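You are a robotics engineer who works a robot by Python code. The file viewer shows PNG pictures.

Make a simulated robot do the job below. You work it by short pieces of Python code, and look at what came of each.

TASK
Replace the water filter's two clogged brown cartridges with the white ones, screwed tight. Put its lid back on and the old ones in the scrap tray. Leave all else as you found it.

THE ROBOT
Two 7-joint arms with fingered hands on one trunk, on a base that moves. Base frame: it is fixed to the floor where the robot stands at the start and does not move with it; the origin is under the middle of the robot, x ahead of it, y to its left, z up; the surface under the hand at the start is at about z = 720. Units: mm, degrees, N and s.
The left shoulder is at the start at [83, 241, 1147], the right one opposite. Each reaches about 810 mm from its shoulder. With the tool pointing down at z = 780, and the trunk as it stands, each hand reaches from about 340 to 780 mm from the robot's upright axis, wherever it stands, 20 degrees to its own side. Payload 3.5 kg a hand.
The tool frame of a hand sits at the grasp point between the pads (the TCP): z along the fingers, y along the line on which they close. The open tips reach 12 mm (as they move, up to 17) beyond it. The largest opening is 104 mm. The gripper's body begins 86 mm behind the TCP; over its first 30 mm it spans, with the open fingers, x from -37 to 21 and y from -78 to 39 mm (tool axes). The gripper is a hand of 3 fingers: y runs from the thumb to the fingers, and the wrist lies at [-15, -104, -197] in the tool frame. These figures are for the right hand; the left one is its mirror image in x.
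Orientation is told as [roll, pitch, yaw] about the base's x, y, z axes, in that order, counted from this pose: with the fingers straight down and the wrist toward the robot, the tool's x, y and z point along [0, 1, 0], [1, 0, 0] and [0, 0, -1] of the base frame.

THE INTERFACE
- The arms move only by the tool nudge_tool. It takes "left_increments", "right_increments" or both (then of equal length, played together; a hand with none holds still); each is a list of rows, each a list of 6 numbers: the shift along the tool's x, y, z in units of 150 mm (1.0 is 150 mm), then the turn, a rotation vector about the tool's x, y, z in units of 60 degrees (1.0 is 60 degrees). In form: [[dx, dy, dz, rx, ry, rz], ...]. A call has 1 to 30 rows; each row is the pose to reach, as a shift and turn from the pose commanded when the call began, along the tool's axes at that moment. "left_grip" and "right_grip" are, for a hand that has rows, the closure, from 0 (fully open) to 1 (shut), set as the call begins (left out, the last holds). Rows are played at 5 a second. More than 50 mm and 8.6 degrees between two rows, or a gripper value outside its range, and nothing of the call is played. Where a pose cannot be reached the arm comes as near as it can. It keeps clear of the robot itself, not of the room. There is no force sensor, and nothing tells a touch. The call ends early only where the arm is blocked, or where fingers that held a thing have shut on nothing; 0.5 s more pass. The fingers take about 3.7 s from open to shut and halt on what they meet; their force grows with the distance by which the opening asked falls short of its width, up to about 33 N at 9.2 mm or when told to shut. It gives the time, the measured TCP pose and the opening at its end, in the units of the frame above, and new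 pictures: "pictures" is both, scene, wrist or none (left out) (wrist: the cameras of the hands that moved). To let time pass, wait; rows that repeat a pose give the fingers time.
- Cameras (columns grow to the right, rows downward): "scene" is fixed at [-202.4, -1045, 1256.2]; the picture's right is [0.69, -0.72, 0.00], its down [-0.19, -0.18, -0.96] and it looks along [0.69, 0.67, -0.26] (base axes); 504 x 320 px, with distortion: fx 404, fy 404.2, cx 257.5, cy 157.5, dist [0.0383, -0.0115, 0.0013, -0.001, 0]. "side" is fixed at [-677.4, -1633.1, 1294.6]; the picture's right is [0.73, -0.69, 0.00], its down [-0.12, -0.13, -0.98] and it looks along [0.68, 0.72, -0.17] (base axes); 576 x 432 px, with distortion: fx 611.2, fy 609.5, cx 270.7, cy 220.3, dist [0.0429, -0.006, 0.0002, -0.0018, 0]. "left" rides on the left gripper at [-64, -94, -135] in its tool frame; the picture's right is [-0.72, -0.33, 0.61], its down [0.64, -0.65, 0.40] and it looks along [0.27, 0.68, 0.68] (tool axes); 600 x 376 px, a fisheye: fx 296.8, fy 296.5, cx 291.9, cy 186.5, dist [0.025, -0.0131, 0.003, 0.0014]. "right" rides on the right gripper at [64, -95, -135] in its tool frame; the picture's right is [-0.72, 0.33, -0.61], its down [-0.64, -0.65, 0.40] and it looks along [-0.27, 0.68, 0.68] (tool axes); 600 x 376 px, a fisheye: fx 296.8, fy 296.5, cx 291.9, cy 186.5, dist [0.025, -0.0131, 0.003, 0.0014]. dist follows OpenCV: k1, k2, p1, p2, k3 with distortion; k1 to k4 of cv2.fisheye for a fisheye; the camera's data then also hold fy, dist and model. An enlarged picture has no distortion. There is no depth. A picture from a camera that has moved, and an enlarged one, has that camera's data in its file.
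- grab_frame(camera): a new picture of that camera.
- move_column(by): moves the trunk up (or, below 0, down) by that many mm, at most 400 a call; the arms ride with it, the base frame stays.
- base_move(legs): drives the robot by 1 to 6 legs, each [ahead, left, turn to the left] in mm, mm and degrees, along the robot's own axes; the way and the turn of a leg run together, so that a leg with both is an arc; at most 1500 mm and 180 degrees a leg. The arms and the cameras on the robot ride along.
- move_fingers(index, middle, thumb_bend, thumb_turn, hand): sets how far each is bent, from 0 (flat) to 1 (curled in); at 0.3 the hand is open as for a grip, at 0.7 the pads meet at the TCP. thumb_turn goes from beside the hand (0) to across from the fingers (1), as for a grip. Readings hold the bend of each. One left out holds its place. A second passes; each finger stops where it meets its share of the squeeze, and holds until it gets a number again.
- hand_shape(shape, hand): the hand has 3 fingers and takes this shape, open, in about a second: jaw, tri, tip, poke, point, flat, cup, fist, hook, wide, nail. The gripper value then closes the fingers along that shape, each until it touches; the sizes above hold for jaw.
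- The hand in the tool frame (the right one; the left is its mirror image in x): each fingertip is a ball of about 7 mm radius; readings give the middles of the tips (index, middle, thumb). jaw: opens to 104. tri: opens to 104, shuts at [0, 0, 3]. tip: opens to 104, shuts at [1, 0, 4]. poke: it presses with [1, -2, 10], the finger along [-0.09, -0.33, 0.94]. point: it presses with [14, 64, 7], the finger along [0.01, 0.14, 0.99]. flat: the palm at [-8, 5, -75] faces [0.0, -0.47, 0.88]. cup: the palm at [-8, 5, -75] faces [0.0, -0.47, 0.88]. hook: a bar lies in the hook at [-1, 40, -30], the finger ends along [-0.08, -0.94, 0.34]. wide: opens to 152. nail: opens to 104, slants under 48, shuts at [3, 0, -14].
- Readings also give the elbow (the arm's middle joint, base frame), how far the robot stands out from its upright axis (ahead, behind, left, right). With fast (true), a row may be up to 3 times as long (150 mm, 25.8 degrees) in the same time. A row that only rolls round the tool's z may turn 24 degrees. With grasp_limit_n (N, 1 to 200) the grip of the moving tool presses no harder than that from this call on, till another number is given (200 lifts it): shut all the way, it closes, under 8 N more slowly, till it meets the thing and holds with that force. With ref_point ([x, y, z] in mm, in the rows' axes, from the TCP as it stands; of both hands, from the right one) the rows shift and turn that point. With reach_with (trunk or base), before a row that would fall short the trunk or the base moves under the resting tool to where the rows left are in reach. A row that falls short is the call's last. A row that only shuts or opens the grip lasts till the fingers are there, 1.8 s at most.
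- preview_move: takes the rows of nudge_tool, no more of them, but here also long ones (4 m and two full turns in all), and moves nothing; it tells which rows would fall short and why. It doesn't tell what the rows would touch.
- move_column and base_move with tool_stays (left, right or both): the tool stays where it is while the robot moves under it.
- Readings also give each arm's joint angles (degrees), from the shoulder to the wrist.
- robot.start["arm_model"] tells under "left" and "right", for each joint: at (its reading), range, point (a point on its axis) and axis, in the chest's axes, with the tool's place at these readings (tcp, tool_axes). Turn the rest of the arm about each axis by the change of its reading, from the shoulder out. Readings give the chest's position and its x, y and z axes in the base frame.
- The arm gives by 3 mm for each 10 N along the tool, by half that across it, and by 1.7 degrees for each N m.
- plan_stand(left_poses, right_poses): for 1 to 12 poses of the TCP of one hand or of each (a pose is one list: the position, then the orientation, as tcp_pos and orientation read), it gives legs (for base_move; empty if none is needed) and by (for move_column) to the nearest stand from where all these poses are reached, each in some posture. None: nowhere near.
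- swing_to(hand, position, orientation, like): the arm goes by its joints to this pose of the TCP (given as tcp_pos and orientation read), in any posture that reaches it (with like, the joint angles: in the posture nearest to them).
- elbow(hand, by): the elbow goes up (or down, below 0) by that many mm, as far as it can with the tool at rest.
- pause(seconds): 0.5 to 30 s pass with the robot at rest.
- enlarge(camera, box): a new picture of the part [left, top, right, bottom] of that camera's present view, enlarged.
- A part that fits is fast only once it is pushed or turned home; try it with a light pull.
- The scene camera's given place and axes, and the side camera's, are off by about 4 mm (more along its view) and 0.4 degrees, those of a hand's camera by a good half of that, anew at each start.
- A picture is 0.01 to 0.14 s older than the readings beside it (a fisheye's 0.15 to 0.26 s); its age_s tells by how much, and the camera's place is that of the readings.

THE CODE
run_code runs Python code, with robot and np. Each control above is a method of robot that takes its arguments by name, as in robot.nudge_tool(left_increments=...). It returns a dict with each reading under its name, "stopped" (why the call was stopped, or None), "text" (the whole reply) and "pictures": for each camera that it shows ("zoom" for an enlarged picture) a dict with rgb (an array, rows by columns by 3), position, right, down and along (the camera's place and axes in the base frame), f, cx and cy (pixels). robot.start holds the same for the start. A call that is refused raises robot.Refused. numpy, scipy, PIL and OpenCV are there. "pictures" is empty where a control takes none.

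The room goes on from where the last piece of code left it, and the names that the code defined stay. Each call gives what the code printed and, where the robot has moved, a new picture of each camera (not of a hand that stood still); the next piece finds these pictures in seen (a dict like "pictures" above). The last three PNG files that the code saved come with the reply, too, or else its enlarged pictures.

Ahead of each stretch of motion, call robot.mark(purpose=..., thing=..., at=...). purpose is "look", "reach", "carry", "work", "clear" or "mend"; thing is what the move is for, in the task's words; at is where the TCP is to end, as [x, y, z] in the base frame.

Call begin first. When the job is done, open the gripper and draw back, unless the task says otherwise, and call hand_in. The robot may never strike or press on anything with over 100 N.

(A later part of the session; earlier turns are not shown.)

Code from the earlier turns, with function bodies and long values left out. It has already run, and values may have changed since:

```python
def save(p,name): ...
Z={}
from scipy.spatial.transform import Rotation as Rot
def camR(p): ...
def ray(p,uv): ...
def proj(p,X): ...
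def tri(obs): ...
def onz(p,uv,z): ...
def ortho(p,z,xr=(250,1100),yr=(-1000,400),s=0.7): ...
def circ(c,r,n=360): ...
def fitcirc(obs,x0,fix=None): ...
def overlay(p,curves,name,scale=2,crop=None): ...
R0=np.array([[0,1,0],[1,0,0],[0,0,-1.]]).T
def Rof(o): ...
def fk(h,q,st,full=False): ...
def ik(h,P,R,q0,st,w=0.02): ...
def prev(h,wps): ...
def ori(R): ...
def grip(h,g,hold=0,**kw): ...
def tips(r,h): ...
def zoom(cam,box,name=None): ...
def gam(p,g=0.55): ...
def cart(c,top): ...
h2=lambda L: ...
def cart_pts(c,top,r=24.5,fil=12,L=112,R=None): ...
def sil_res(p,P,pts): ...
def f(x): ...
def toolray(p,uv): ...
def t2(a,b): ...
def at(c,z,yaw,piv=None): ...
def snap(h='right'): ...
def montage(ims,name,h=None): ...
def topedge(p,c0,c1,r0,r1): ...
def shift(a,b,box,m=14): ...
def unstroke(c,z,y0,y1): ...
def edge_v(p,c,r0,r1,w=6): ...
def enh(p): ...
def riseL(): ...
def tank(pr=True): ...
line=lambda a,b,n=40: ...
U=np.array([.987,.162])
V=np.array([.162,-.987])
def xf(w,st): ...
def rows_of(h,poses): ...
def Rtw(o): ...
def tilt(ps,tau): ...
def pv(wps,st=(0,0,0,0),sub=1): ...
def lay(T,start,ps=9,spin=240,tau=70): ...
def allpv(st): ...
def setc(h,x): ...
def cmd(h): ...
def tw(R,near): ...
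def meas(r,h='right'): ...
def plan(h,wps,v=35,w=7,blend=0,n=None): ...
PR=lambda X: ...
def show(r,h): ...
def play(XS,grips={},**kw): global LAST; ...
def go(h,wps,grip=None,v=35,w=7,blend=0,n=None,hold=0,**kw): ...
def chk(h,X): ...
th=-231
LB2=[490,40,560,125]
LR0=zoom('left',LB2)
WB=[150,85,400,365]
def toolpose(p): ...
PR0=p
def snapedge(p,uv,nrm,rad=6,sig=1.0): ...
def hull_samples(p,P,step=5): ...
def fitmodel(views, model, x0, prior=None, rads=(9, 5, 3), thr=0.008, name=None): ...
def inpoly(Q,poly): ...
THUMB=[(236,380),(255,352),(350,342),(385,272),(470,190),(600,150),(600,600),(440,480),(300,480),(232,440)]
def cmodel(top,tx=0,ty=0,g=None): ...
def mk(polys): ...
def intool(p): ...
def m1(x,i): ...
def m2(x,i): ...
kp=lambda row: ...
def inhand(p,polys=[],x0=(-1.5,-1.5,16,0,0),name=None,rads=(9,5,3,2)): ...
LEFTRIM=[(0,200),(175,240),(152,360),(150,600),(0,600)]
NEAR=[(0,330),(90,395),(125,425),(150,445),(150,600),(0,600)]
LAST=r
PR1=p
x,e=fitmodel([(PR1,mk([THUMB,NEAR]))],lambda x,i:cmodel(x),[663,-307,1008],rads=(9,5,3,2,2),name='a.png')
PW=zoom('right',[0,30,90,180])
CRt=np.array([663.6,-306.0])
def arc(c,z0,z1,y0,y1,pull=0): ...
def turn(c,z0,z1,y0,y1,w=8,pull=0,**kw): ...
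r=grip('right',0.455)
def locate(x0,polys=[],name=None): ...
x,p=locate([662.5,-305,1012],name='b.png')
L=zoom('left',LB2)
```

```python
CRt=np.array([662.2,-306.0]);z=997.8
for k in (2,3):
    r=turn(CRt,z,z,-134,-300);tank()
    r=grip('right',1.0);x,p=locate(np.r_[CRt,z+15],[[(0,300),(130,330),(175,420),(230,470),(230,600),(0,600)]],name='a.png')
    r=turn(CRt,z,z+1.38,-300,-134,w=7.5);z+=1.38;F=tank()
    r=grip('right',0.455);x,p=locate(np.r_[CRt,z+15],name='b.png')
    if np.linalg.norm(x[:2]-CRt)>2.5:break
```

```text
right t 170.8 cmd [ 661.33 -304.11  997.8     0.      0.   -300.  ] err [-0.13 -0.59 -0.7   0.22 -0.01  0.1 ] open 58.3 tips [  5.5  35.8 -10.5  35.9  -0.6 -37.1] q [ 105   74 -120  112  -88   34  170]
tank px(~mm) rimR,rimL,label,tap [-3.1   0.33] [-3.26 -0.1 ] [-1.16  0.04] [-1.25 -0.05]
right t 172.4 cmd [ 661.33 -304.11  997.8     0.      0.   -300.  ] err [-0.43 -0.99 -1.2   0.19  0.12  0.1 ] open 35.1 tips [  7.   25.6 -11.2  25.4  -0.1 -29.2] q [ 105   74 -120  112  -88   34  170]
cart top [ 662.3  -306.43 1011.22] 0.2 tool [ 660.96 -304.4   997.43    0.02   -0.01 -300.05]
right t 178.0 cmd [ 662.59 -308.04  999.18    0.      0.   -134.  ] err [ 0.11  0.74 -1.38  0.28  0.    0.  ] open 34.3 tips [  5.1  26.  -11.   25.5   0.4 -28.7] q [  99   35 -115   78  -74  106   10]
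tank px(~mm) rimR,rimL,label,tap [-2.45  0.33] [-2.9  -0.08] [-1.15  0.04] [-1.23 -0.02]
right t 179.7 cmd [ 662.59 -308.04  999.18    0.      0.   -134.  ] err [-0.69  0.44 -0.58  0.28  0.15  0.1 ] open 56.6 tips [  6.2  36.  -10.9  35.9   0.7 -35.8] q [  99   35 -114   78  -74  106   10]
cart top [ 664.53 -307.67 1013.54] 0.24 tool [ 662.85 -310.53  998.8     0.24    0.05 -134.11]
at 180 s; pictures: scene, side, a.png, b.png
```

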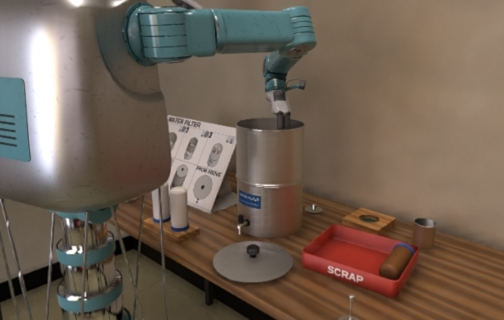

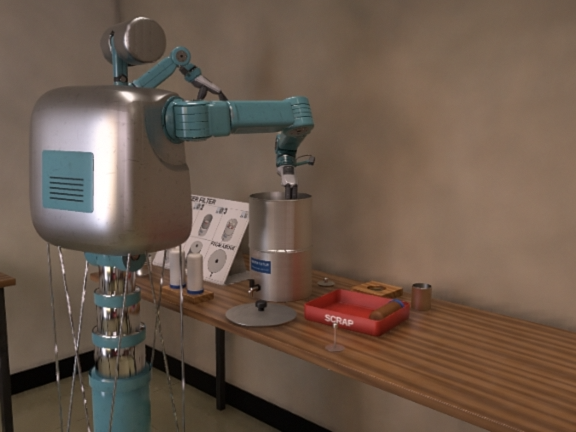

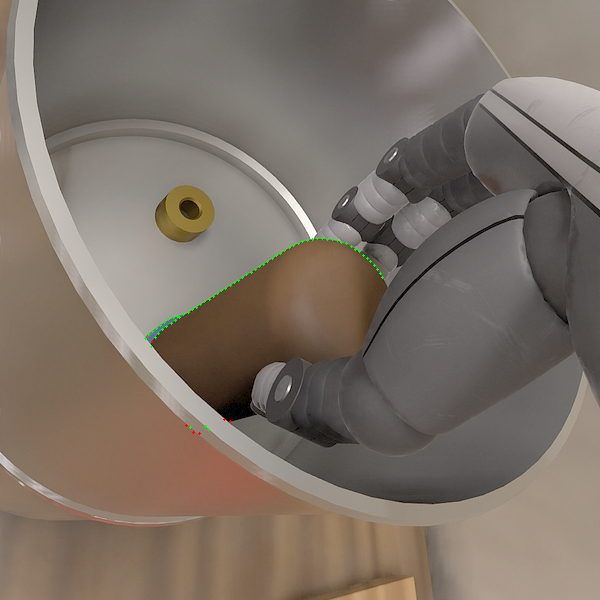

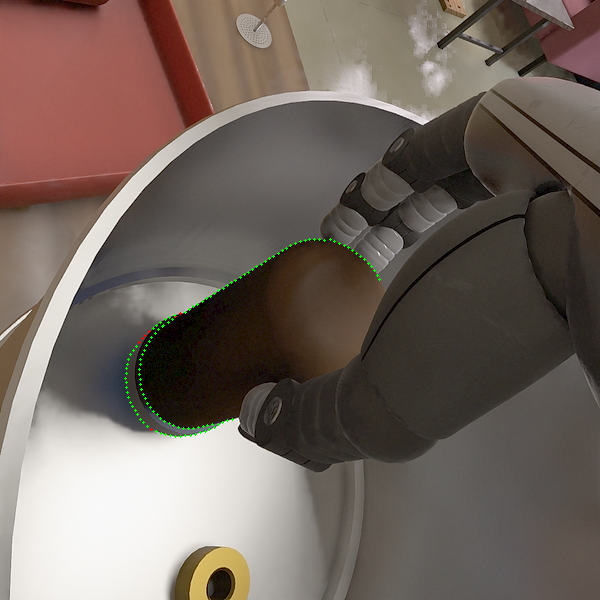

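```python
CRt=np.array([662.9,-306.0]);s0=tank(False)['s']
for k in (3,4,5,6):
    r=turn(CRt,z,z,-134,-300)
    r=grip('right',1.0)
    r=turn(CRt,z,z+1.38,-300,-134,w=7.5);z+=1.38
    r=grip('right',0.455);F=tank();x,p=locate(np.r_[CRt,z+15],name='b.png')
    if np.abs(F['s']-s0).max()>1.8 or np.linalg.norm(x[:2]-CRt)>3.5:break
print(k,z)
```

```text
right t 184.6 cmd [ 662.03 -304.11  999.18    0.      0.   -300.  ] err [ 0.37 -1.19 -0.58 -0.04  0.14 -0.1 ] open 56.6 tips [  6.   34.7 -10.9  35.9   0.7 -35.8] q [ 108   74 -122  112  -87   34  170]
right t 186.2 cmd [ 662.03 -304.11  999.18    0.      0.   -300.  ] err [ 0.17 -1.29 -0.88 -0.12  0.19 -0.1 ] open 36.0 tips [  6.5  25.2 -10.7  24.8  -0.4 -30.3] q [ 108   74 -122  112  -87   34  170]
right t 191.5 cmd [ 663.29 -308.04 1000.56    0.      0.   -134.  ] err [ 0.01 -0.86 -0.86 -0.29  0.13  0.4 ] open 33.9 tips [  4.8  24.7 -10.7  24.8  -0.4 -30.3] q [  99   35 -115   77  -74  107   10]
right t 192.8 cmd [ 663.29 -308.04 1000.56    0.      0.   -134.  ] err [ 0.51 -0.26 -2.26 -0.36  0.21  0.1 ] open 57.4 tips [  5.7  35.7 -10.3  36.    0.8 -36. ] q [  99   35 -114   77  -74  106   10]
tank px(~mm) rimR,rimL,label,tap [-1.99  0.34] [-2.54 -0.12] [-1.14  0.04] [-1.17 -0.04]
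cart top [ 663.71 -307.36 1015.72] 0.26 tool [ 662.74 -310.17  999.84   -0.32    0.05 -133.89]
right t 197.6 cmd [ 662.03 -304.11 1000.56    0.      0.   -300.  ] err [-0.73 -0.79 -0.46 -0.07  0.27  0.1 ] open 56.9 tips [  6.3  35.  -10.3  36.    0.5 -35.6] q [ 106   74 -120  111  -87   35  169]
right t 199.2 cmd [ 662.03 -304.11 1000.56    0.      0.   -300.  ] err [-0.53 -0.79 -0.76  0.01  0.22  0.3 ] open 33.6 tips [  7.2  25.3 -10.3  25.1  -0.1 -30.2] q [ 106   74 -120  111  -87   35  169]
right t 204.2 cmd [ 663.29 -308.04 1001.94    0.      0.   -134.  ] err [-0.09 -1.86 -0.24  0.14  0.14  0.2 ] open 33.0 tips [  7.2  25.3 -10.3  25.1   0.1 -29.6] q [ 100   35 -115   78  -74  106   10]
right t 205.6 cmd [ 663.29 -308.04 1001.94    0.      0.   -134.  ] err [-0.09 -1.66 -0.34  0.14  0.14  0.3 ] open 57.0 tips [  6.1  35.  -10.7  35.4  -1.  -37.1] q [ 100   35 -115   78  -74  106   10]
tank px(~mm) rimR,rimL,label,tap [-1.99  0.33] [-2.55 -0.12] [-1.14  0.04] [-1.2  -0.07]
cart top [ 663.78 -306.45 1017.49] 0.24 tool [ 662.37 -309.81 1002.25    0.11    0.15 -133.96]
right t 210.4 cmd [ 662.03 -304.11 1001.94    0.      0.   -300.  ] err [-0.43  0.41 -1.44 -0.09  0.05  0.1 ] open 57.1 tips [  6.1  35.  -10.7  35.4  -1.  -37.1] q [ 111   74 -125  112  -86   34  170]
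right t 211.9 cmd [ 662.03 -304.11 1001.94    0.      0.   -300.  ] err [-0.73  0.01 -1.74 -0.12  0.19  0.1 ] open 34.9 tips [  6.7  26.6 -11.2  25.9   0.2 -28.7] q [ 111   74 -125  112  -86   34  169]
right t 217.1 cmd [ 663.29 -308.04 1003.32    0.      0.   -134.  ] err [-0.09 -0.46 -0.92  0.14 -0.14  0.1 ] open 34.4 tips [  6.7  26.6 -11.3  25.9   0.2 -28.7] q [ 100   35 -115   78  -74  106   10]
right t 218.2 cmd [ 663.29 -308.04 1003.32    0.      0.   -134.  ] err [-0.19 -0.56 -0.82  0.07 -0.07  0.  ] open 56.9 tips [  6.1  35.1 -10.9  34.9  -0.3 -38.3] q [ 100   35 -115   78  -74  106   10]
tank px(~mm) rimR,rimL,label,tap [-2.1   0.33] [-2.69 -0.09] [-1.14  0.04] [-1.22 -0.08]
cart top [ 663.3  -305.63 1017.76] 0.25 tool [ 662.23 -308.68 1001.78    0.14   -0.03 -134.15]
right t 223.1 cmd [ 662.03 -304.11 1003.32    0.      0.   -300.  ] err [ 0.27 -0.59 -1.42 -0.04  0.14  0.1 ] open 56.8 tips [  6.1  35.1 -10.9  34.9  -0.4 -37.6] q [ 112   74 -126  112  -86   34  170]
right t 224.7 cmd [ 662.03 -304.11 1003.32    0.      0.   -300.  ] err [-0.53  1.01 -0.62  0.01  0.22  0.2 ] open 34.9 tips [  6.3  24.8 -11.2  26.    0.4 -28.3] q [ 112   74 -126  112  -86   34  170]
right t 230.0 cmd [ 663.29 -308.04 1004.7     0.      0.   -134.  ] err [ 0.61 -0.56 -1.6   0.21  0.07  0.  ] open 34.0 tips [  6.3  24.1 -11.2  26.    0.4 -28.3] q [ 100   35 -115   78  -73  106   10]
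right t 231.2 cmd [ 663.29 -308.04 1004.7     0.      0.   -134.  ] err [-0.39  0.64 -1.1   0.21  0.07 -0.1 ] open 57.8 tips [  6.2  36.  -10.4  34.9   0.  -37.7] q [ 100   35 -115   78  -73  106   10]
tank px(~mm) rimR,rimL,label,tap [-2.39  0.24] [-2.88 -0.14] [-1.14  0.04] [-1.2  -0.08]
cart top [ 663.79 -306.98 1019.27] 0.26 tool [ 661.83 -310.07 1004.47    0.08    0.01 -134.17]
6 1004.6999999999999
at 231 s; pictures: scene, right, side, b.png
```

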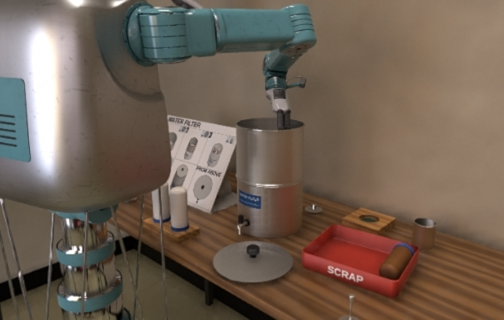

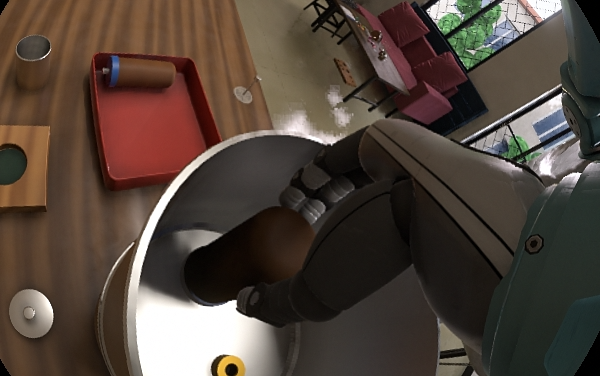

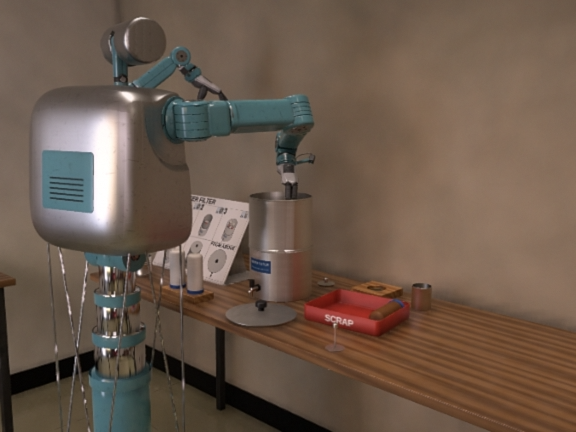

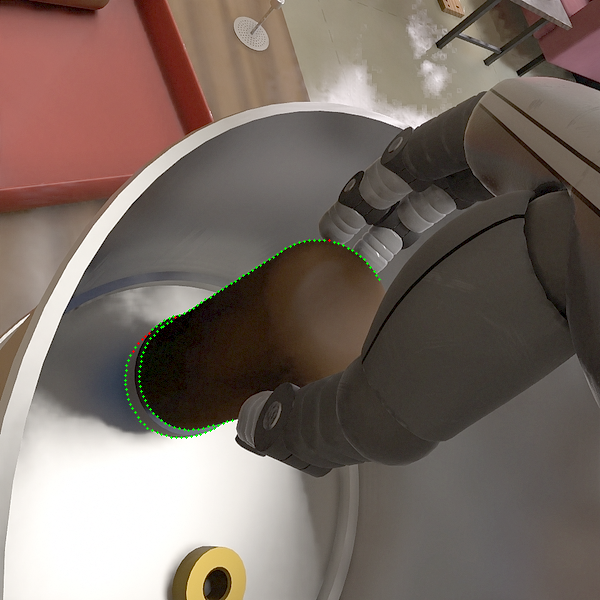

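```python
PR6=p;LR6=zoom('left',LB2)
r=turn(CRt,z,1003,-134,-300)
r=grip('right',1.0)
r=turn(CRt,1003,1005,-300,-134,w=7.5,pull=4.5)
r=robot.pause(seconds=0.5);show(r,'right');F=tank();x,p=locate(np.r_[CRt,1024],name='b.png');PR7=p;print(inhand(p))
LR7=zoom('left',LB2);montage([gam(LR6)['rgb'],gam(LR7)['rgb']],'a.png')
```

```text
right t 236.1 cmd [ 662.03 -304.11 1003.      0.      0.   -300.  ] err [ 0.77 -2.09 -0.8   0.05  0.09  0.  ] open 57.3 tips [  6.2  36.  -11.3  35.9   0.2 -37.1] q [ 114   74 -127  112  -86   34  170]
right t 237.6 cmd [ 662.03 -304.11 1003.      0.      0.   -300.  ] err [ 0.87 -1.99 -0.9  -0.04  0.14 -0.  ] open 35.1 tips [  5.8  26.8 -10.8  27.1   1.2 -28.8] q [ 114   74 -127  112  -86   34  170]
right t 242.9 cmd [ 663.29 -308.04 1009.5     0.      0.   -134.  ] err [-0.79 -0.76 -1.4   0.21  0.08  0.2 ] open 34.5 tips [  6.1  26.2 -10.9  25.5   0.5 -29.1] q [  99   36 -113   78  -75  108   10]
right t 243.4 cmd [ 663.29 -308.04 1009.5     0.      0.   -134.  ] err [-0.69 -0.86 -1.3   0.14  0.    0.1 ] open 34.1 tips [  6.1  26.2 -10.9  25.5   0.5 -29.1] q [  99   36 -113   78  -75  108   10]
tank px(~mm) rimR,rimL,label,tap [-2.61  0.34] [-2.95 -0.11] [-1.14  0.04] [-1.17 -0.03]
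cart top [ 663.1  -309.92 1024.4 ] 0.25 tool [ 662.26 -312.87 1007.32    0.14    0.09 -134.11]
(array([-2.04, -1.55, 16.36,  0.06,  0.23]), array([  -2.58,   -1.41, -118.64]), 0.22)
at 243 s; pictures: scene, right, side, b.png, a.png
```

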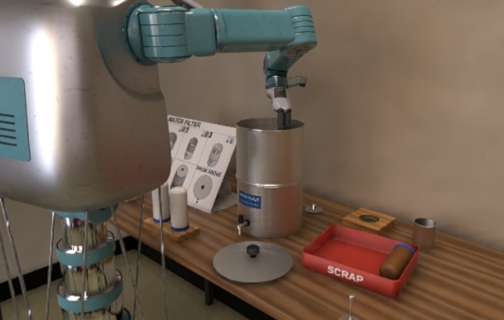

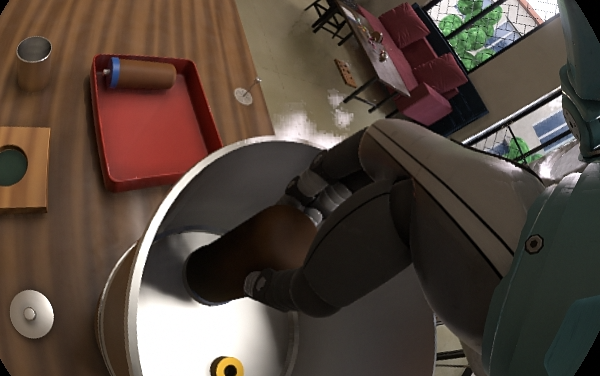

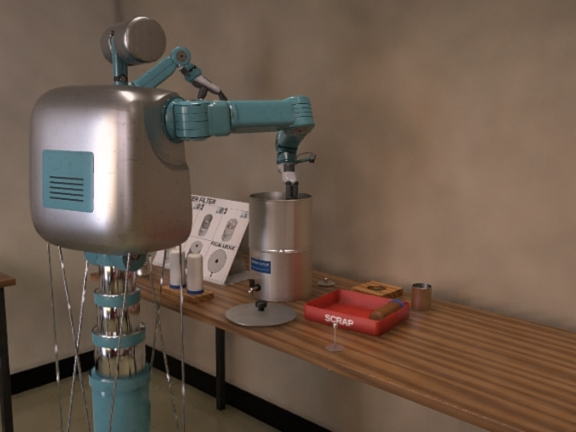

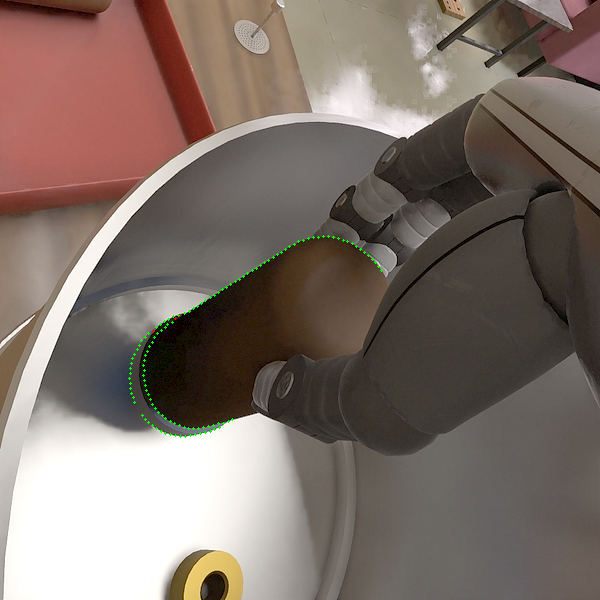

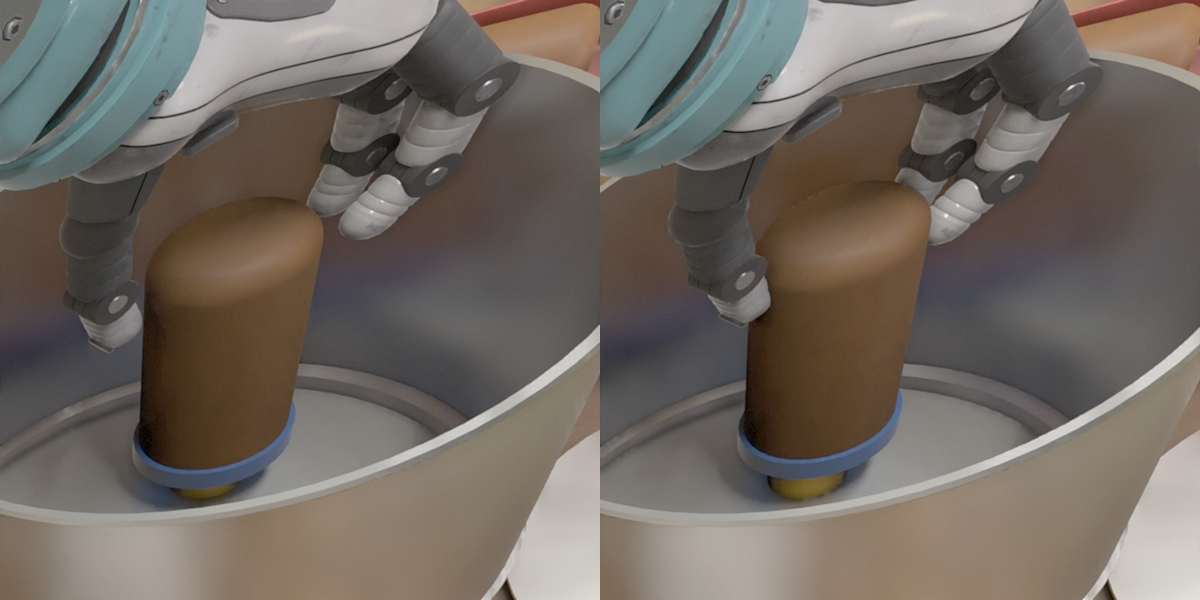

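```python
TB2=514*U+685*V
wp=[at(CRt,1025,-140),at(CRt,1090,-205),at(CRt,1185,-231),[655,-470,1180,0,0,-231],[640,-570,1020]+tilt(9,22)+[th],[TB2[0]-5,TB2[1],880]+tilt(9,62)+[th],[TB2[0],TB2[1],812]+tilt(9,68)+[th]]
X=plan('right',wp,v=36,w=8,blend=18);print(len(X));chk('right',X)
for x in X:
    s=x[:3]+Rtw(x[3:])@[-1.5,-2,119];d=np.hypot(s[0]-662,s[1]+262)
    if d<200:print(x[2].round(),x[5].round(),'stem z',s[2].round(),'r',d.round(1),end=' | ')
```

```text
30
30 every row is in reach
1019.0 -138.0 stem z 900.0 r 43.6 | 1031.0 -146.0 stem z 912.0 r 43.6 | 1039.0 -154.0 stem z 920.0 r 43.7 | 1047.0 -162.0 stem z 928.0 r 43.7 | 1055.0 -170.0 stem z 936.0 r 43.8 | 1063.0 -178.0 stem z 944.0 r 43.9 | 1071.0 -186.0 stem z 952.0 r 44.1 | 1079.0 -194.0 stem z 960.0 r 44.3 | 1088.0 -202.0 stem z 969.0 r 44.5 | 1109.0 -210.0 stem z 990.0 r 44.6 | 1137.0 -218.0 stem z 1018.0 r 44.7 | 1166.0 -226.0 stem z 1047.0 r 45.6 | 1182.0 -230.0 stem z 1063.0 r 60.0 | 1184.0 -231.0 stem z 1065.0 r 93.2 | 1182.0 -231.0 stem z 1063.0 r 129.0 | 1181.0 -231.0 stem z 1062.0 r 164.7 | 1177.0 -231.0 stem z 1058.0 r 198.5 |
at 243 s; pictures: scene, side
```

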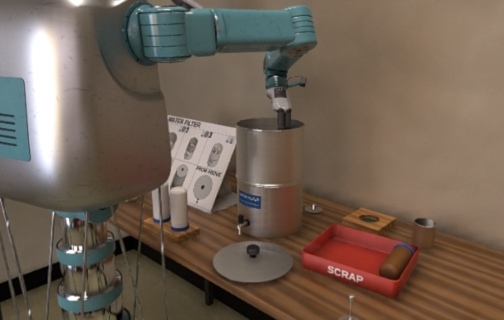

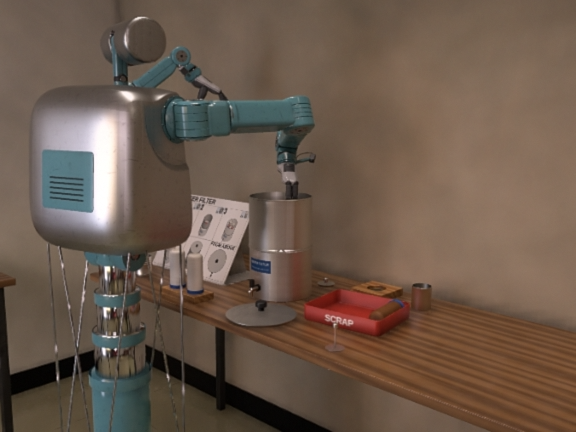

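```python
robot.mark(purpose='carry',thing='right brown cartridge',at=[float(TB2[0]),float(TB2[1]),786])
r=play({'right':X})
assert np.abs(meas(r)-cmd('right'))[:3].max()<4 and r['right_opening']>28
r=go('right',[[TB2[0],TB2[1],786]+tilt(9,68)+[th]],v=9)
tank()
LS=zoom('left',LB2,'a');zoom('side',[290,245,430,350],'b');
```

```text
right t 250.9 cmd [ 618.29 -592.83  812.     10.64  -67.16 -231.  ] err [ 0.11 -1.47  1.6   0.17  0.11  0.15] open 34.1 tips [  4.5  25.8 -10.9  25.5   0.9 -29.2] q [  57   75 -138   64   56   58  -79]
right t 252.1 cmd [ 618.29 -592.83  786.     10.64  -67.16 -231.  ] err [ 0.61 -0.97  1.5  -0.03 -0.1  -0.08] open 34.1 tips [  6.8  25.9  -9.6  26.3  -0.5 -29.4] q [  46   70 -130   56   58   60  -78]
tank px(~mm) rimR,rimL,label,tap [-11.31   2.02] [-2.88 -0.1 ] [-1.15  0.04] [-1.18 -0.08]
at 252 s; pictures: scene, right, side, a.png, b.png
```

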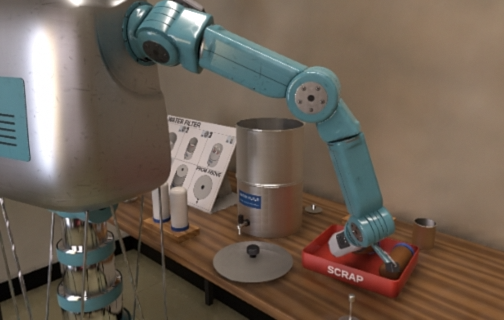

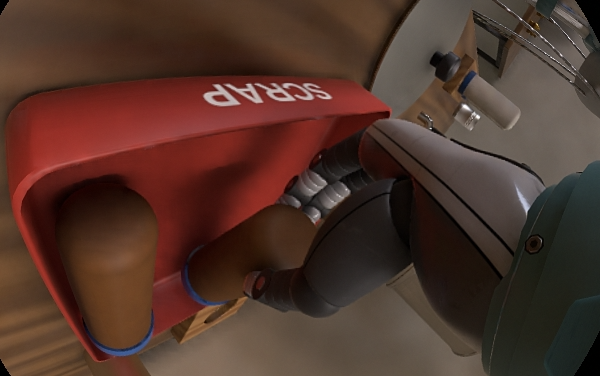

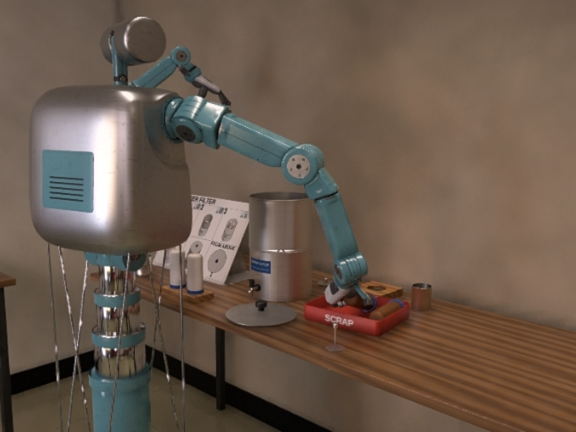

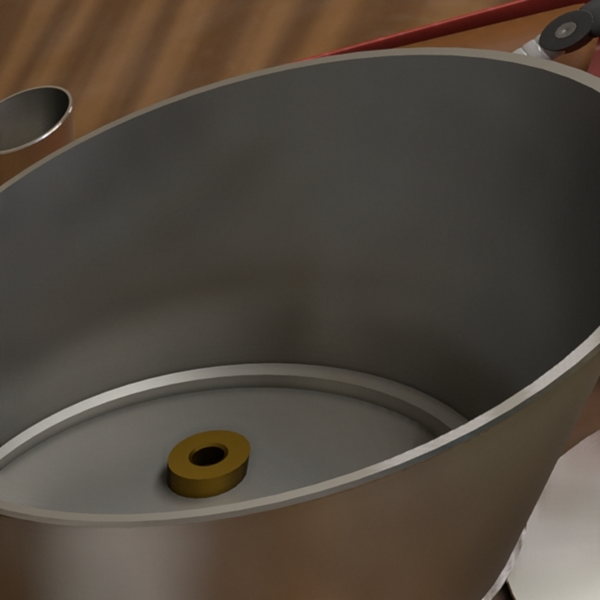

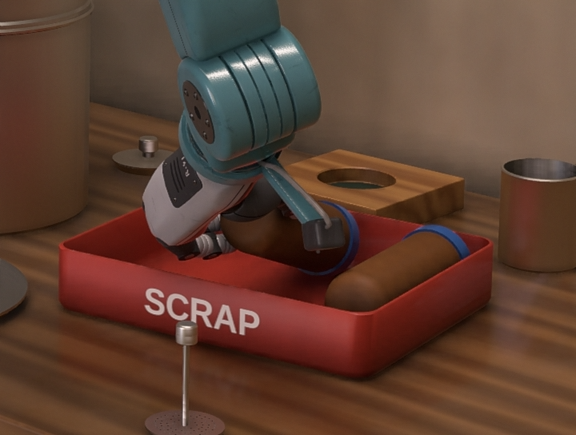

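```python
robot.mark(purpose='clear',thing='right brown cartridge',at=[613,-593,880])
r=grip('right',0.32)
zoom('side',[290,245,430,350],'b')
WA=np.array([419.,-39.5]);WBc=np.array([423.5,-127.5])
for c in (WA,WBc):
    print(fitmodel([(Z['l_c'],lambda Q,k,pa,p:np.full(len(Q),k==0))],lambda x,i:cmodel(np.r_[x,865]),c,rads=(5,3,2)),fitmodel([(PW,mk([]))],lambda x,i:cmodel(np.r_[x,865]),c,rads=(7,4,2)))
wp=[[TB2[0]-5,TB2[1],880]+tilt(9,55)+[th],[590,-500,1060]+tilt(9,5)+[-195],[470,-270,1080,0,0,-125],at(WBc,960,-85),at(WBc,893,-80)]
X=plan('right',wp,v=40,w=8,blend=28);print(len(X));chk('right',np.vstack([X,[at(WBc,846,-80)]]))
q=np.array(LAST['right_joint angles'])
for i,x in enumerate(X):
    R=Rtw(x[3:]);q,e=ik('right',x[:3],R,q,LAST);pts=fk('right',q,LAST,True)[2]
    if i%2==0 or i==len(X)-1:print(x.round(),round(np.hypot(x[0]-662,x[1]+262)),'cam',(x[:3]+R@[64,-95,-135]).round(),'wrist',pts[5].round(),'elb',pts[3].round())
```

```text
right t 253.9 cmd [ 618.29 -592.83  786.     10.64  -67.16 -231.  ] err [ 0.41 -0.87  0.   -0.11 -0.02 -0.11] open 72.7 tips [  5.9  43.2 -11.   42.1   0.4 -44.5] q [  45   70 -130   56   58   61  -78]
(array([420.33, -40.19]), 0.2646746813488363) (array([419.18, -37.64]), 0.5771617612776936)
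(array([ 424.59, -128.68]), 0.2551599527781292) (array([ 423.09, -125.95]), 0.5711756436773499)
27
28 every row is in reach
[ 617. -593.  808.   10.  -64. -231.] 334 cam [ 511. -725.  857.] wrist [ 481. -698.  950.] elb [ 398. -616. 1204.]
[ 613. -588.  880.    8.  -53. -229.] 330 cam [ 520. -719.  956.] wrist [ 508. -687. 1051.] elb [ 339. -649. 1271.]
[ 607. -567.  929.    6.  -41. -221.] 310 cam [ 545. -692. 1038.] wrist [ 548. -648. 1129.] elb [ 325. -652. 1299.]
[ 601. -544.  975.    4.  -28. -212.] 288 cam [ 580. -659. 1108.] wrist [ 594. -603. 1191.] elb [ 339. -649. 1297.]
[ 595. -520. 1021.    2.  -16. -203.] 267 cam [ 620. -622. 1164.] wrist [ 640. -556. 1237.] elb [ 375. -637. 1275.]
[ 584. -490. 1057.    1.   -6. -192.] 241 cam [ 650. -575. 1198.] wrist [ 669. -500. 1264.] elb [ 415. -616. 1258.]
[ 559. -441. 1065.    1.   -4. -177.] 206 cam [ 649. -501. 1206.] wrist [ 650. -422. 1269.] elb [ 436. -603. 1262.]
[ 532. -389. 1070.    0.   -3. -161.] 182 cam [ 637. -421. 1209.] wrist [ 618. -343. 1271.] elb [ 467. -579. 1267.]
[ 505. -338. 1074.    0.   -1. -146.] 174 cam [ 617. -338. 1212.] wrist [ 578. -268. 1273.] elb [ 504. -537. 1270.]
[ 479. -286. 1077.    0.   -0. -130.] 185 cam [ 588. -255. 1213.] wrist [ 533. -197. 1274.] elb [ 539. -477. 1270.]
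[ 458. -232. 1048.    0.   -0. -114.] 206 cam [ 556. -172. 1183.] wrist [ 487. -131. 1245.] elb [ 560. -401. 1251.]
[ 441. -177. 1001.    0.    0.  -99.] 237 cam [ 518.  -93. 1136.] wrist [ 441.  -71. 1198.] elb [ 557. -325. 1223.]
[ 427. -133.  947.    0.    0.  -85.] 268 cam [ 483.  -33. 1082.] wrist [ 403.  -31. 1144.] elb [ 540. -269. 1196.]
[ 425. -128.  893.    0.    0.  -80.] 272 cam [ 472.  -24. 1028.] wrist [ 392.  -28. 1090.] elb [ 528. -259. 1173.]
at 254 s; pictures: scene, right, side, b.png
```

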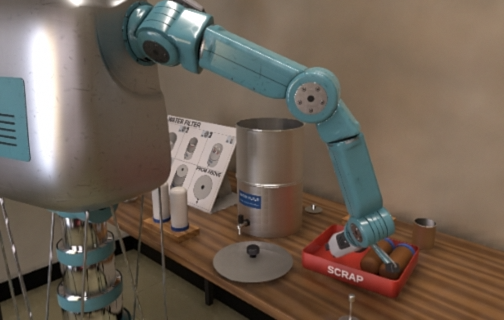

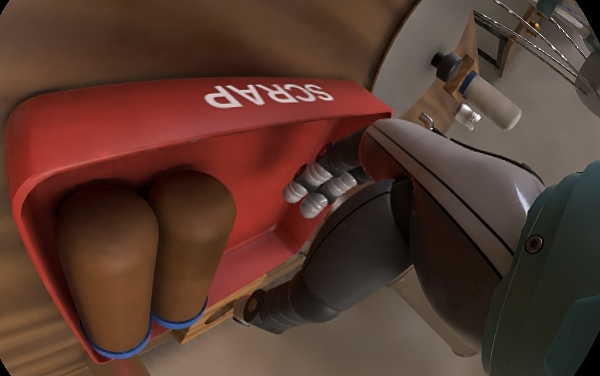

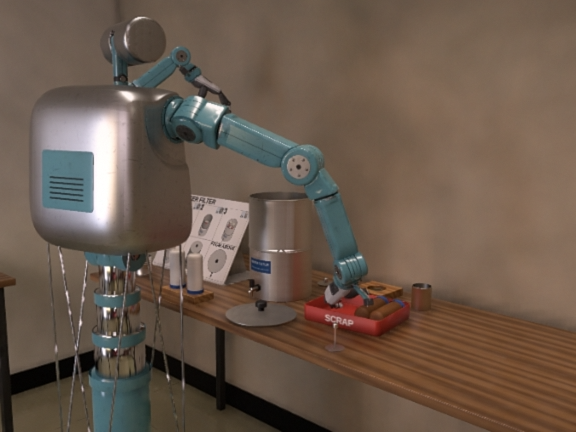

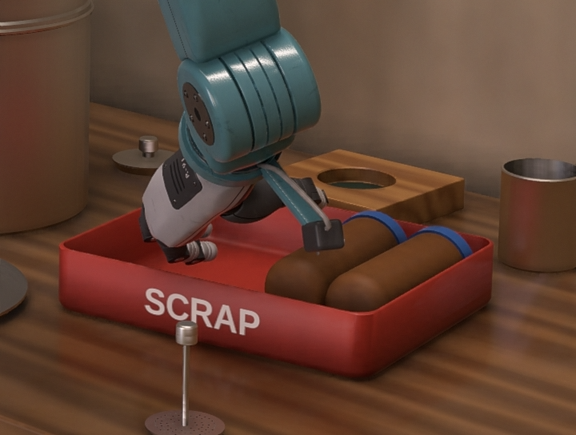

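```python
robot.mark(purpose='reach',thing='first white cartridge',at=[float(v) for v in at(WBc,848,-80)[:3]])
r=play({'right':X[:24]},{'right':0.4});print(r['right_elbow'])
assert r['right_elbow'][2]>1170
r=play({'right':X[24:]});print(r['right_elbow'])
r=robot.pause(seconds=0.5);show(r,'right')
x,p=locate(np.r_[WBc,866],name='a.png');PWB0=p
```

```text
right t 259.3 cmd [ 432.3  -150.68  976.6     0.      0.    -91.1 ] err [-0.4   0.78 -2.2   0.    0.1   0.2 ] open 63.1 tips [  5.7  37.9 -11.7  39.2   0.4 -38.6] q [  96    5 -112  114  -76   99   36]
[550.4, -269.4, 1275.4]
right t 260.5 cmd [ 425.38 -128.39  893.      0.      0.    -80.  ] err [-0.28  0.19 -1.3  -0.41  0.03  0.2 ] open 63.1 tips [  5.7  37.9 -11.7  39.2   0.4 -38.6] q [  82   -1 -117  104  -92  101   27]
[529.4, -243.5, 1201.4]
right t 261.0 cmd [ 425.38 -128.39  893.      0.      0.    -80.  ] err [-0.38  0.19 -1.   -0.3  -0.05  0.2 ] open 63.1 tips [  5.7  37.9 -11.7  39.2   0.4 -38.6] q [  82   -1 -117  104  -92  101   27]
cart top [ 422.68 -132.51  856.6 ] 0.46 tool [ 427.55 -128.92  891.57   -0.33    0.08  -79.96]
at 261 s; pictures: scene, right, side, a.png
```

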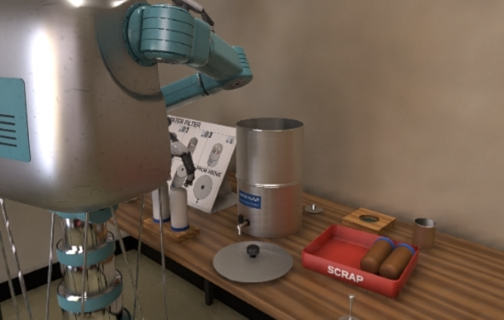

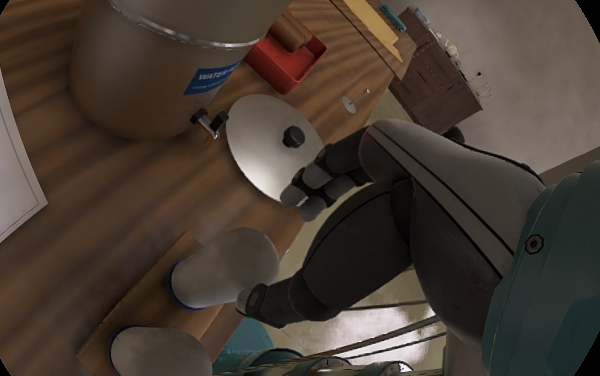

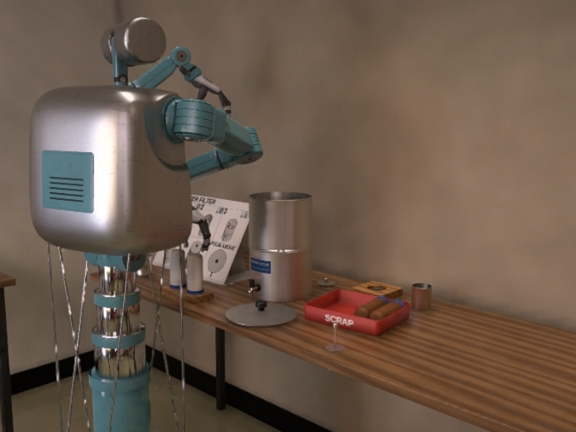

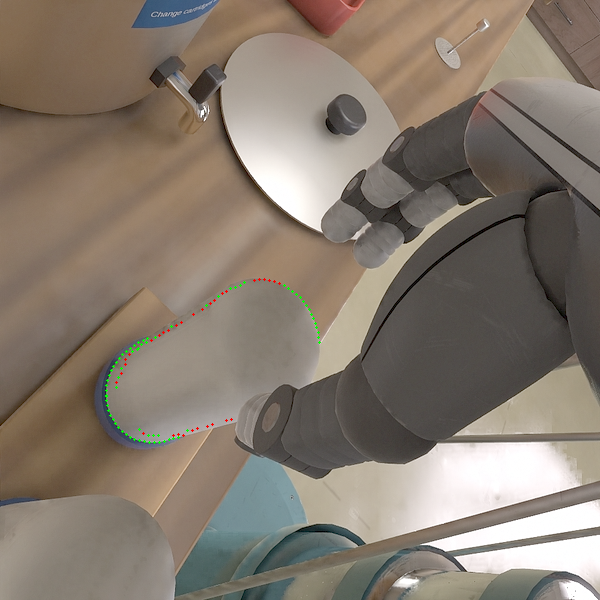

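```python
def bodyonly(polys): 
    f=mk(polys);return lambda Q,k,pa,p:f(Q,k,pa,p)&(k==0)
def inhand(p,polys=[],x0=(-2,-1.4,17,0,0),name=None):
    x0=np.array(x0,float);q=intool(p)
    xy,e=fitmodel([(q,bodyonly([THUMB]+polys))],lambda x,i:cmodel(np.r_[x,x0[2]],x0[3],x0[4]),x0[:2],rads=(10,6),thr=.004)
    x,e=fitmodel([(q,bodyonly([THUMB]+polys))],lambda x,i:cmodel(x[:3],x[3],x[4]),np.r_[xy,x0[2:]],rads=(6,4),thr=.004)
    x,e=fitmodel([(q,mk([THUMB]+polys))],lambda x,i:cmodel(x[:3],x[3],x[4]),x,rads=(3,2),name=name,thr=.004)
    R=Rot.from_rotvec(np.radians([x[3],x[4],0])).as_matrix();return x,x[:3]+R@[0,0,-135],round(e,2)
x,stem,e=inhand(PWB0,[],(-2,-3,-26,0,0),name='a.png');print(x,stem,e)
m=meas(r);print(m[:3]+Rtw(m[3:])@R0.T@x[:3],m[:3]+Rtw(m[3:])@R0.T@stem)
zoom('side',[165,205,235,305],'b');
```

```text
[ -4.89  -0.26 -24.06   0.17   0.25] [  -5.48    0.15 -159.06] 0.2
[ 423.91 -123.56  867.92] [ 424.32 -123.6   732.92]
at 261 s; pictures: a.png, b.png
```

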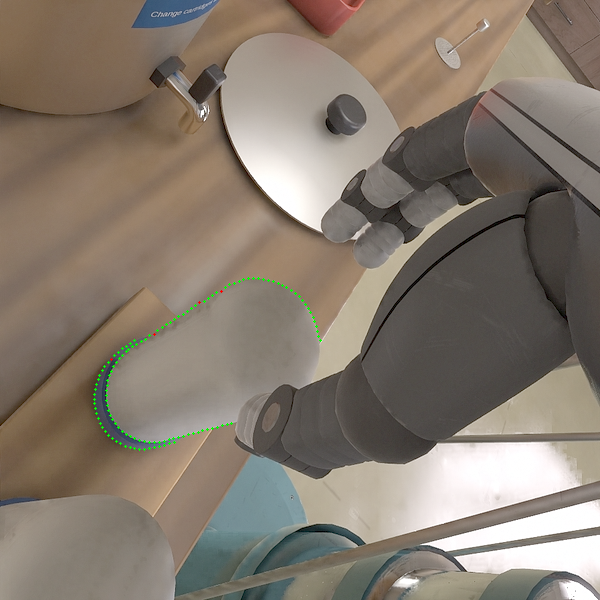

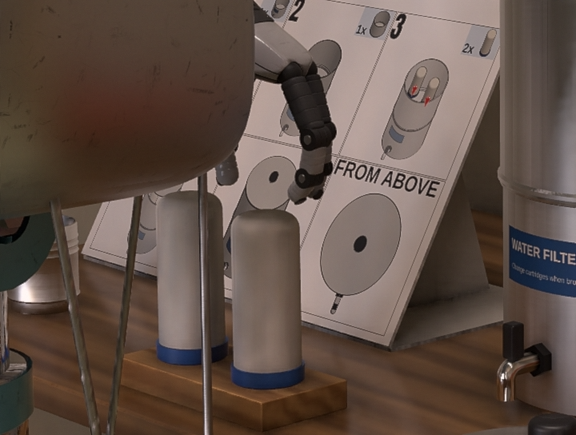

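```python
REF=np.array([-2.0,-1.4,17.])
c=cmd('right');d=Rtw(c[3:])@R0.T@(x[:3]-REF);print(d)
t=c.copy();t[:3]+=d;mid=t.copy();mid[2]=880
r=go('right',[mid,t],v=10);print(r['right_elbow'])
r=grip('right',1.0);p=zoom('right',WB);print(inhand(p,name='a.png'))
robot.mark(purpose='carry',thing='first white cartridge',at=[float(v) for v in at(CRt,1003,-134)[:3]])
t2_=t.copy();t2_[2]+=35
r=go('right',[t2_],v=9)
p=zoom('right',WB);print(inhand(p,name='b.png'));zoom('side',[165,205,235,305],'c')
wp=[np.r_[t[:2]+[5,-5],1000,0,0,-82],[490,-170,1182,0,0,-85],at(CRt,1185,-100),at(CRt,1120,-112),at(CRt,1030,-134)]
X=plan('right',wp,v=36,w=8,blend=18);print(len(X));chk('right',X)
for x in X:
    s=x[:3]+Rtw(x[3:])@[-1.5,-2,119];print(s[2].round(),np.hypot(s[0]-662,s[1]+262).round(),end=' | ')
```

```text
[  0.63   3.04 -41.06]
right t 262.6 cmd [ 426.01 -125.34  851.94    0.      0.    -80.  ] err [ 0.89 -0.56 -0.04 -0.3  -0.05  0.2 ] open 63.1 tips [  5.7  37.9 -11.7  39.2   0.4 -38.6] q [  75   -2 -118   98  -99  101   24]
[521.9, -246.3, 1164.6]
right t 264.4 cmd [ 426.01 -125.34  851.94    0.      0.    -80.  ] err [ 0.69 -0.46 -0.14 -0.3  -0.05  0.2 ] open 34.3 tips [  6.4  24.8 -10.9  26.1   0.  -29.1] q [  75   -2 -118   98  -99  101   24]
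(array([-3.19, -2.19, 15.57,  0.13,  0.16]), array([  -3.57,   -1.88, -119.43]), 0.22)
right t 265.7 cmd [ 426.01 -125.34  886.94    0.      0.    -80.  ] err [ 0.59 -1.36 -0.14 -0.3  -0.05  0.2 ] open 34.1 tips [  6.4  24.8 -10.9  26.1   0.  -29.1] q [  78    0 -114  103  -96  104   26]
(array([-2.3 , -2.75, 17.  ,  1.55,  0.64]), array([  -3.81,    0.91, -117.94]), 0.26)
21
21 every row is in reach
787.0 274.0 | 822.0 272.0 | 856.0 270.0 | 890.0 264.0 | 923.0 252.0 | 955.0 239.0 | 987.0 227.0 | 1020.0 214.0 | 1050.0 200.0 | 1063.0 174.0 | 1064.0 141.0 | 1064.0 107.0 | 1065.0 75.0 | 1065.0 46.0 | 1065.0 33.0 | 1053.0 41.0 | 1022.0 43.0 | 989.0 43.0 | 957.0 43.0 | 925.0 44.0 | 911.0 44.0 |
at 266 s; pictures: scene, right, side, a.png, b.png, c.png
```

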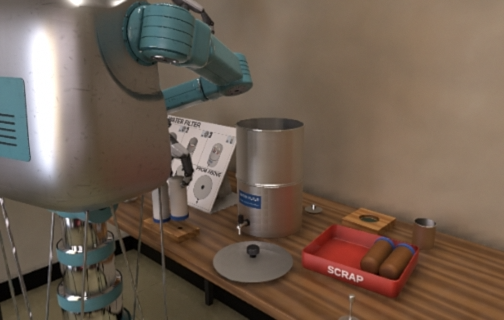

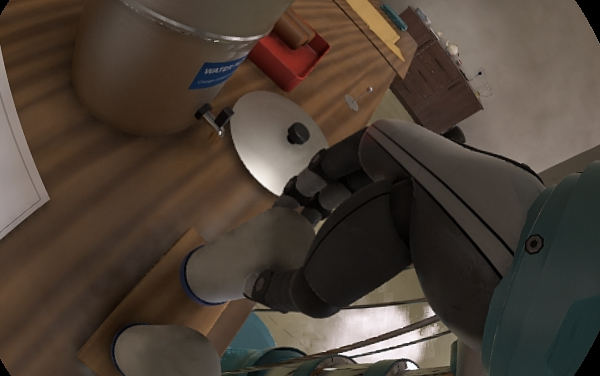

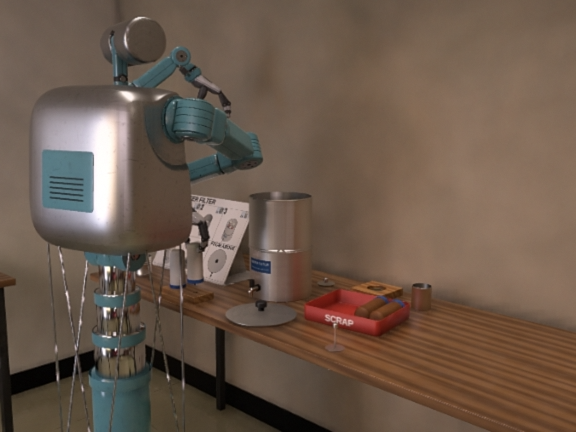

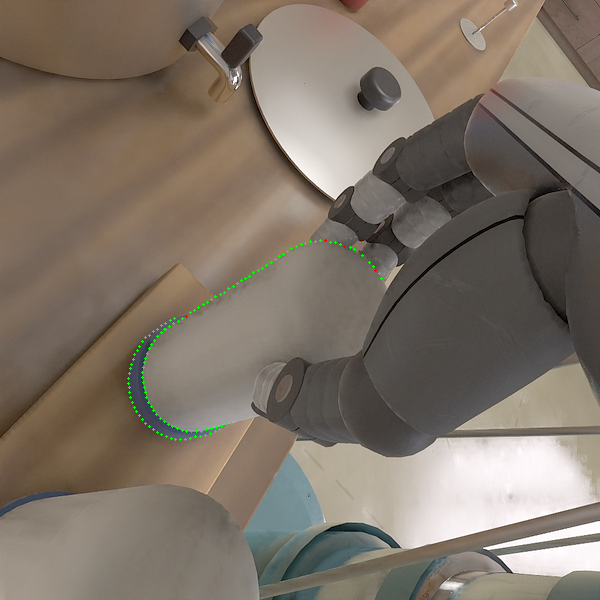

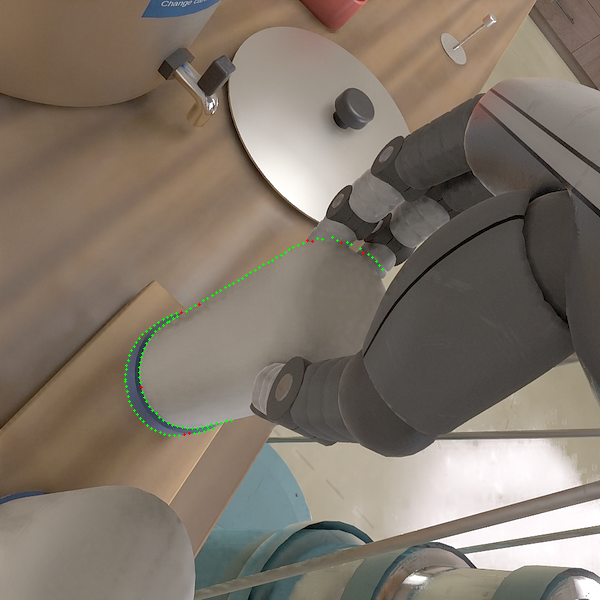

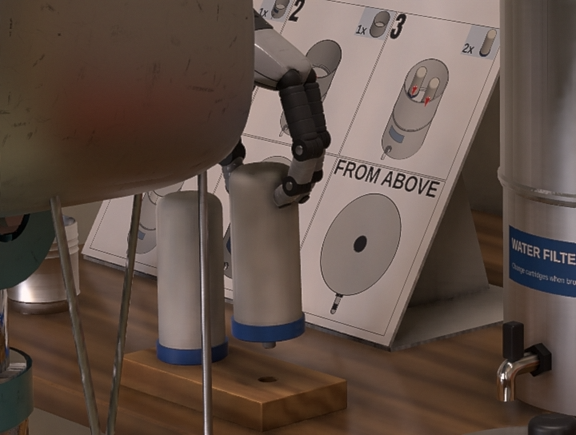

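```python
wp=[np.r_[t[:2]+[5,-5],1000,0,0,-82],[490,-170,1182,0,0,-85],at(CRt,1185,-103),at(CRt,1130,-118),at(CRt,1085,-134)]
X=plan('right',wp,v=36,w=8,blend=18)
txt=robot.preview_move(right_increments=rows_of('right',PR(X)))['text'];print(txt);assert txt.startswith('every')
r=play({'right':X})
r=robot.pause(seconds=0.5);show(r,'right');LAST=r
p=zoom('right',WB);PI0=p;print(inhand(p,name='a.png'),toolpose(p))
ps=zoom('right',[150,255,225,325],'b');PIs=ps
LI0=zoom('left',[480,15,570,125],'c')
```

```text
every row is in reach
right fingertips at the last pose, as now bent (base frame): [[651.0, -331.0, 1080.0], [637.0, -319.0, 1080.0], [684.0, -287.0, 1081.0]]
right t 270.2 cmd [ 663.29 -308.04 1085.      0.      0.   -134.  ] err [ 0.91 -0.96  1.    0.   -0.14  0.1 ] open 33.2 tips [  3.8  25.4 -10.9  25.4   1.  -28.6] q [ 121   29 -135   80  -56  103    5]
right t 270.7 cmd [ 663.29 -308.04 1085.      0.      0.   -134.  ] err [ 0.51 -0.96  0.6   0.   -0.14  0.2 ] open 33.2 tips [  3.8  25.4 -10.9  25.4  -0.7 -29.4] q [ 121   29 -135   80  -56  103    5]
(array([-4.69, -2.9 , 17.18,  1.25, -0.66]), array([  -3.14,    0.05, -117.78]), 0.21) [ 663.82 -310.47 1083.52    0.01   -0.25 -133.96]
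at 271 s; pictures: scene, right, side, a.png, b.png, c.png
```

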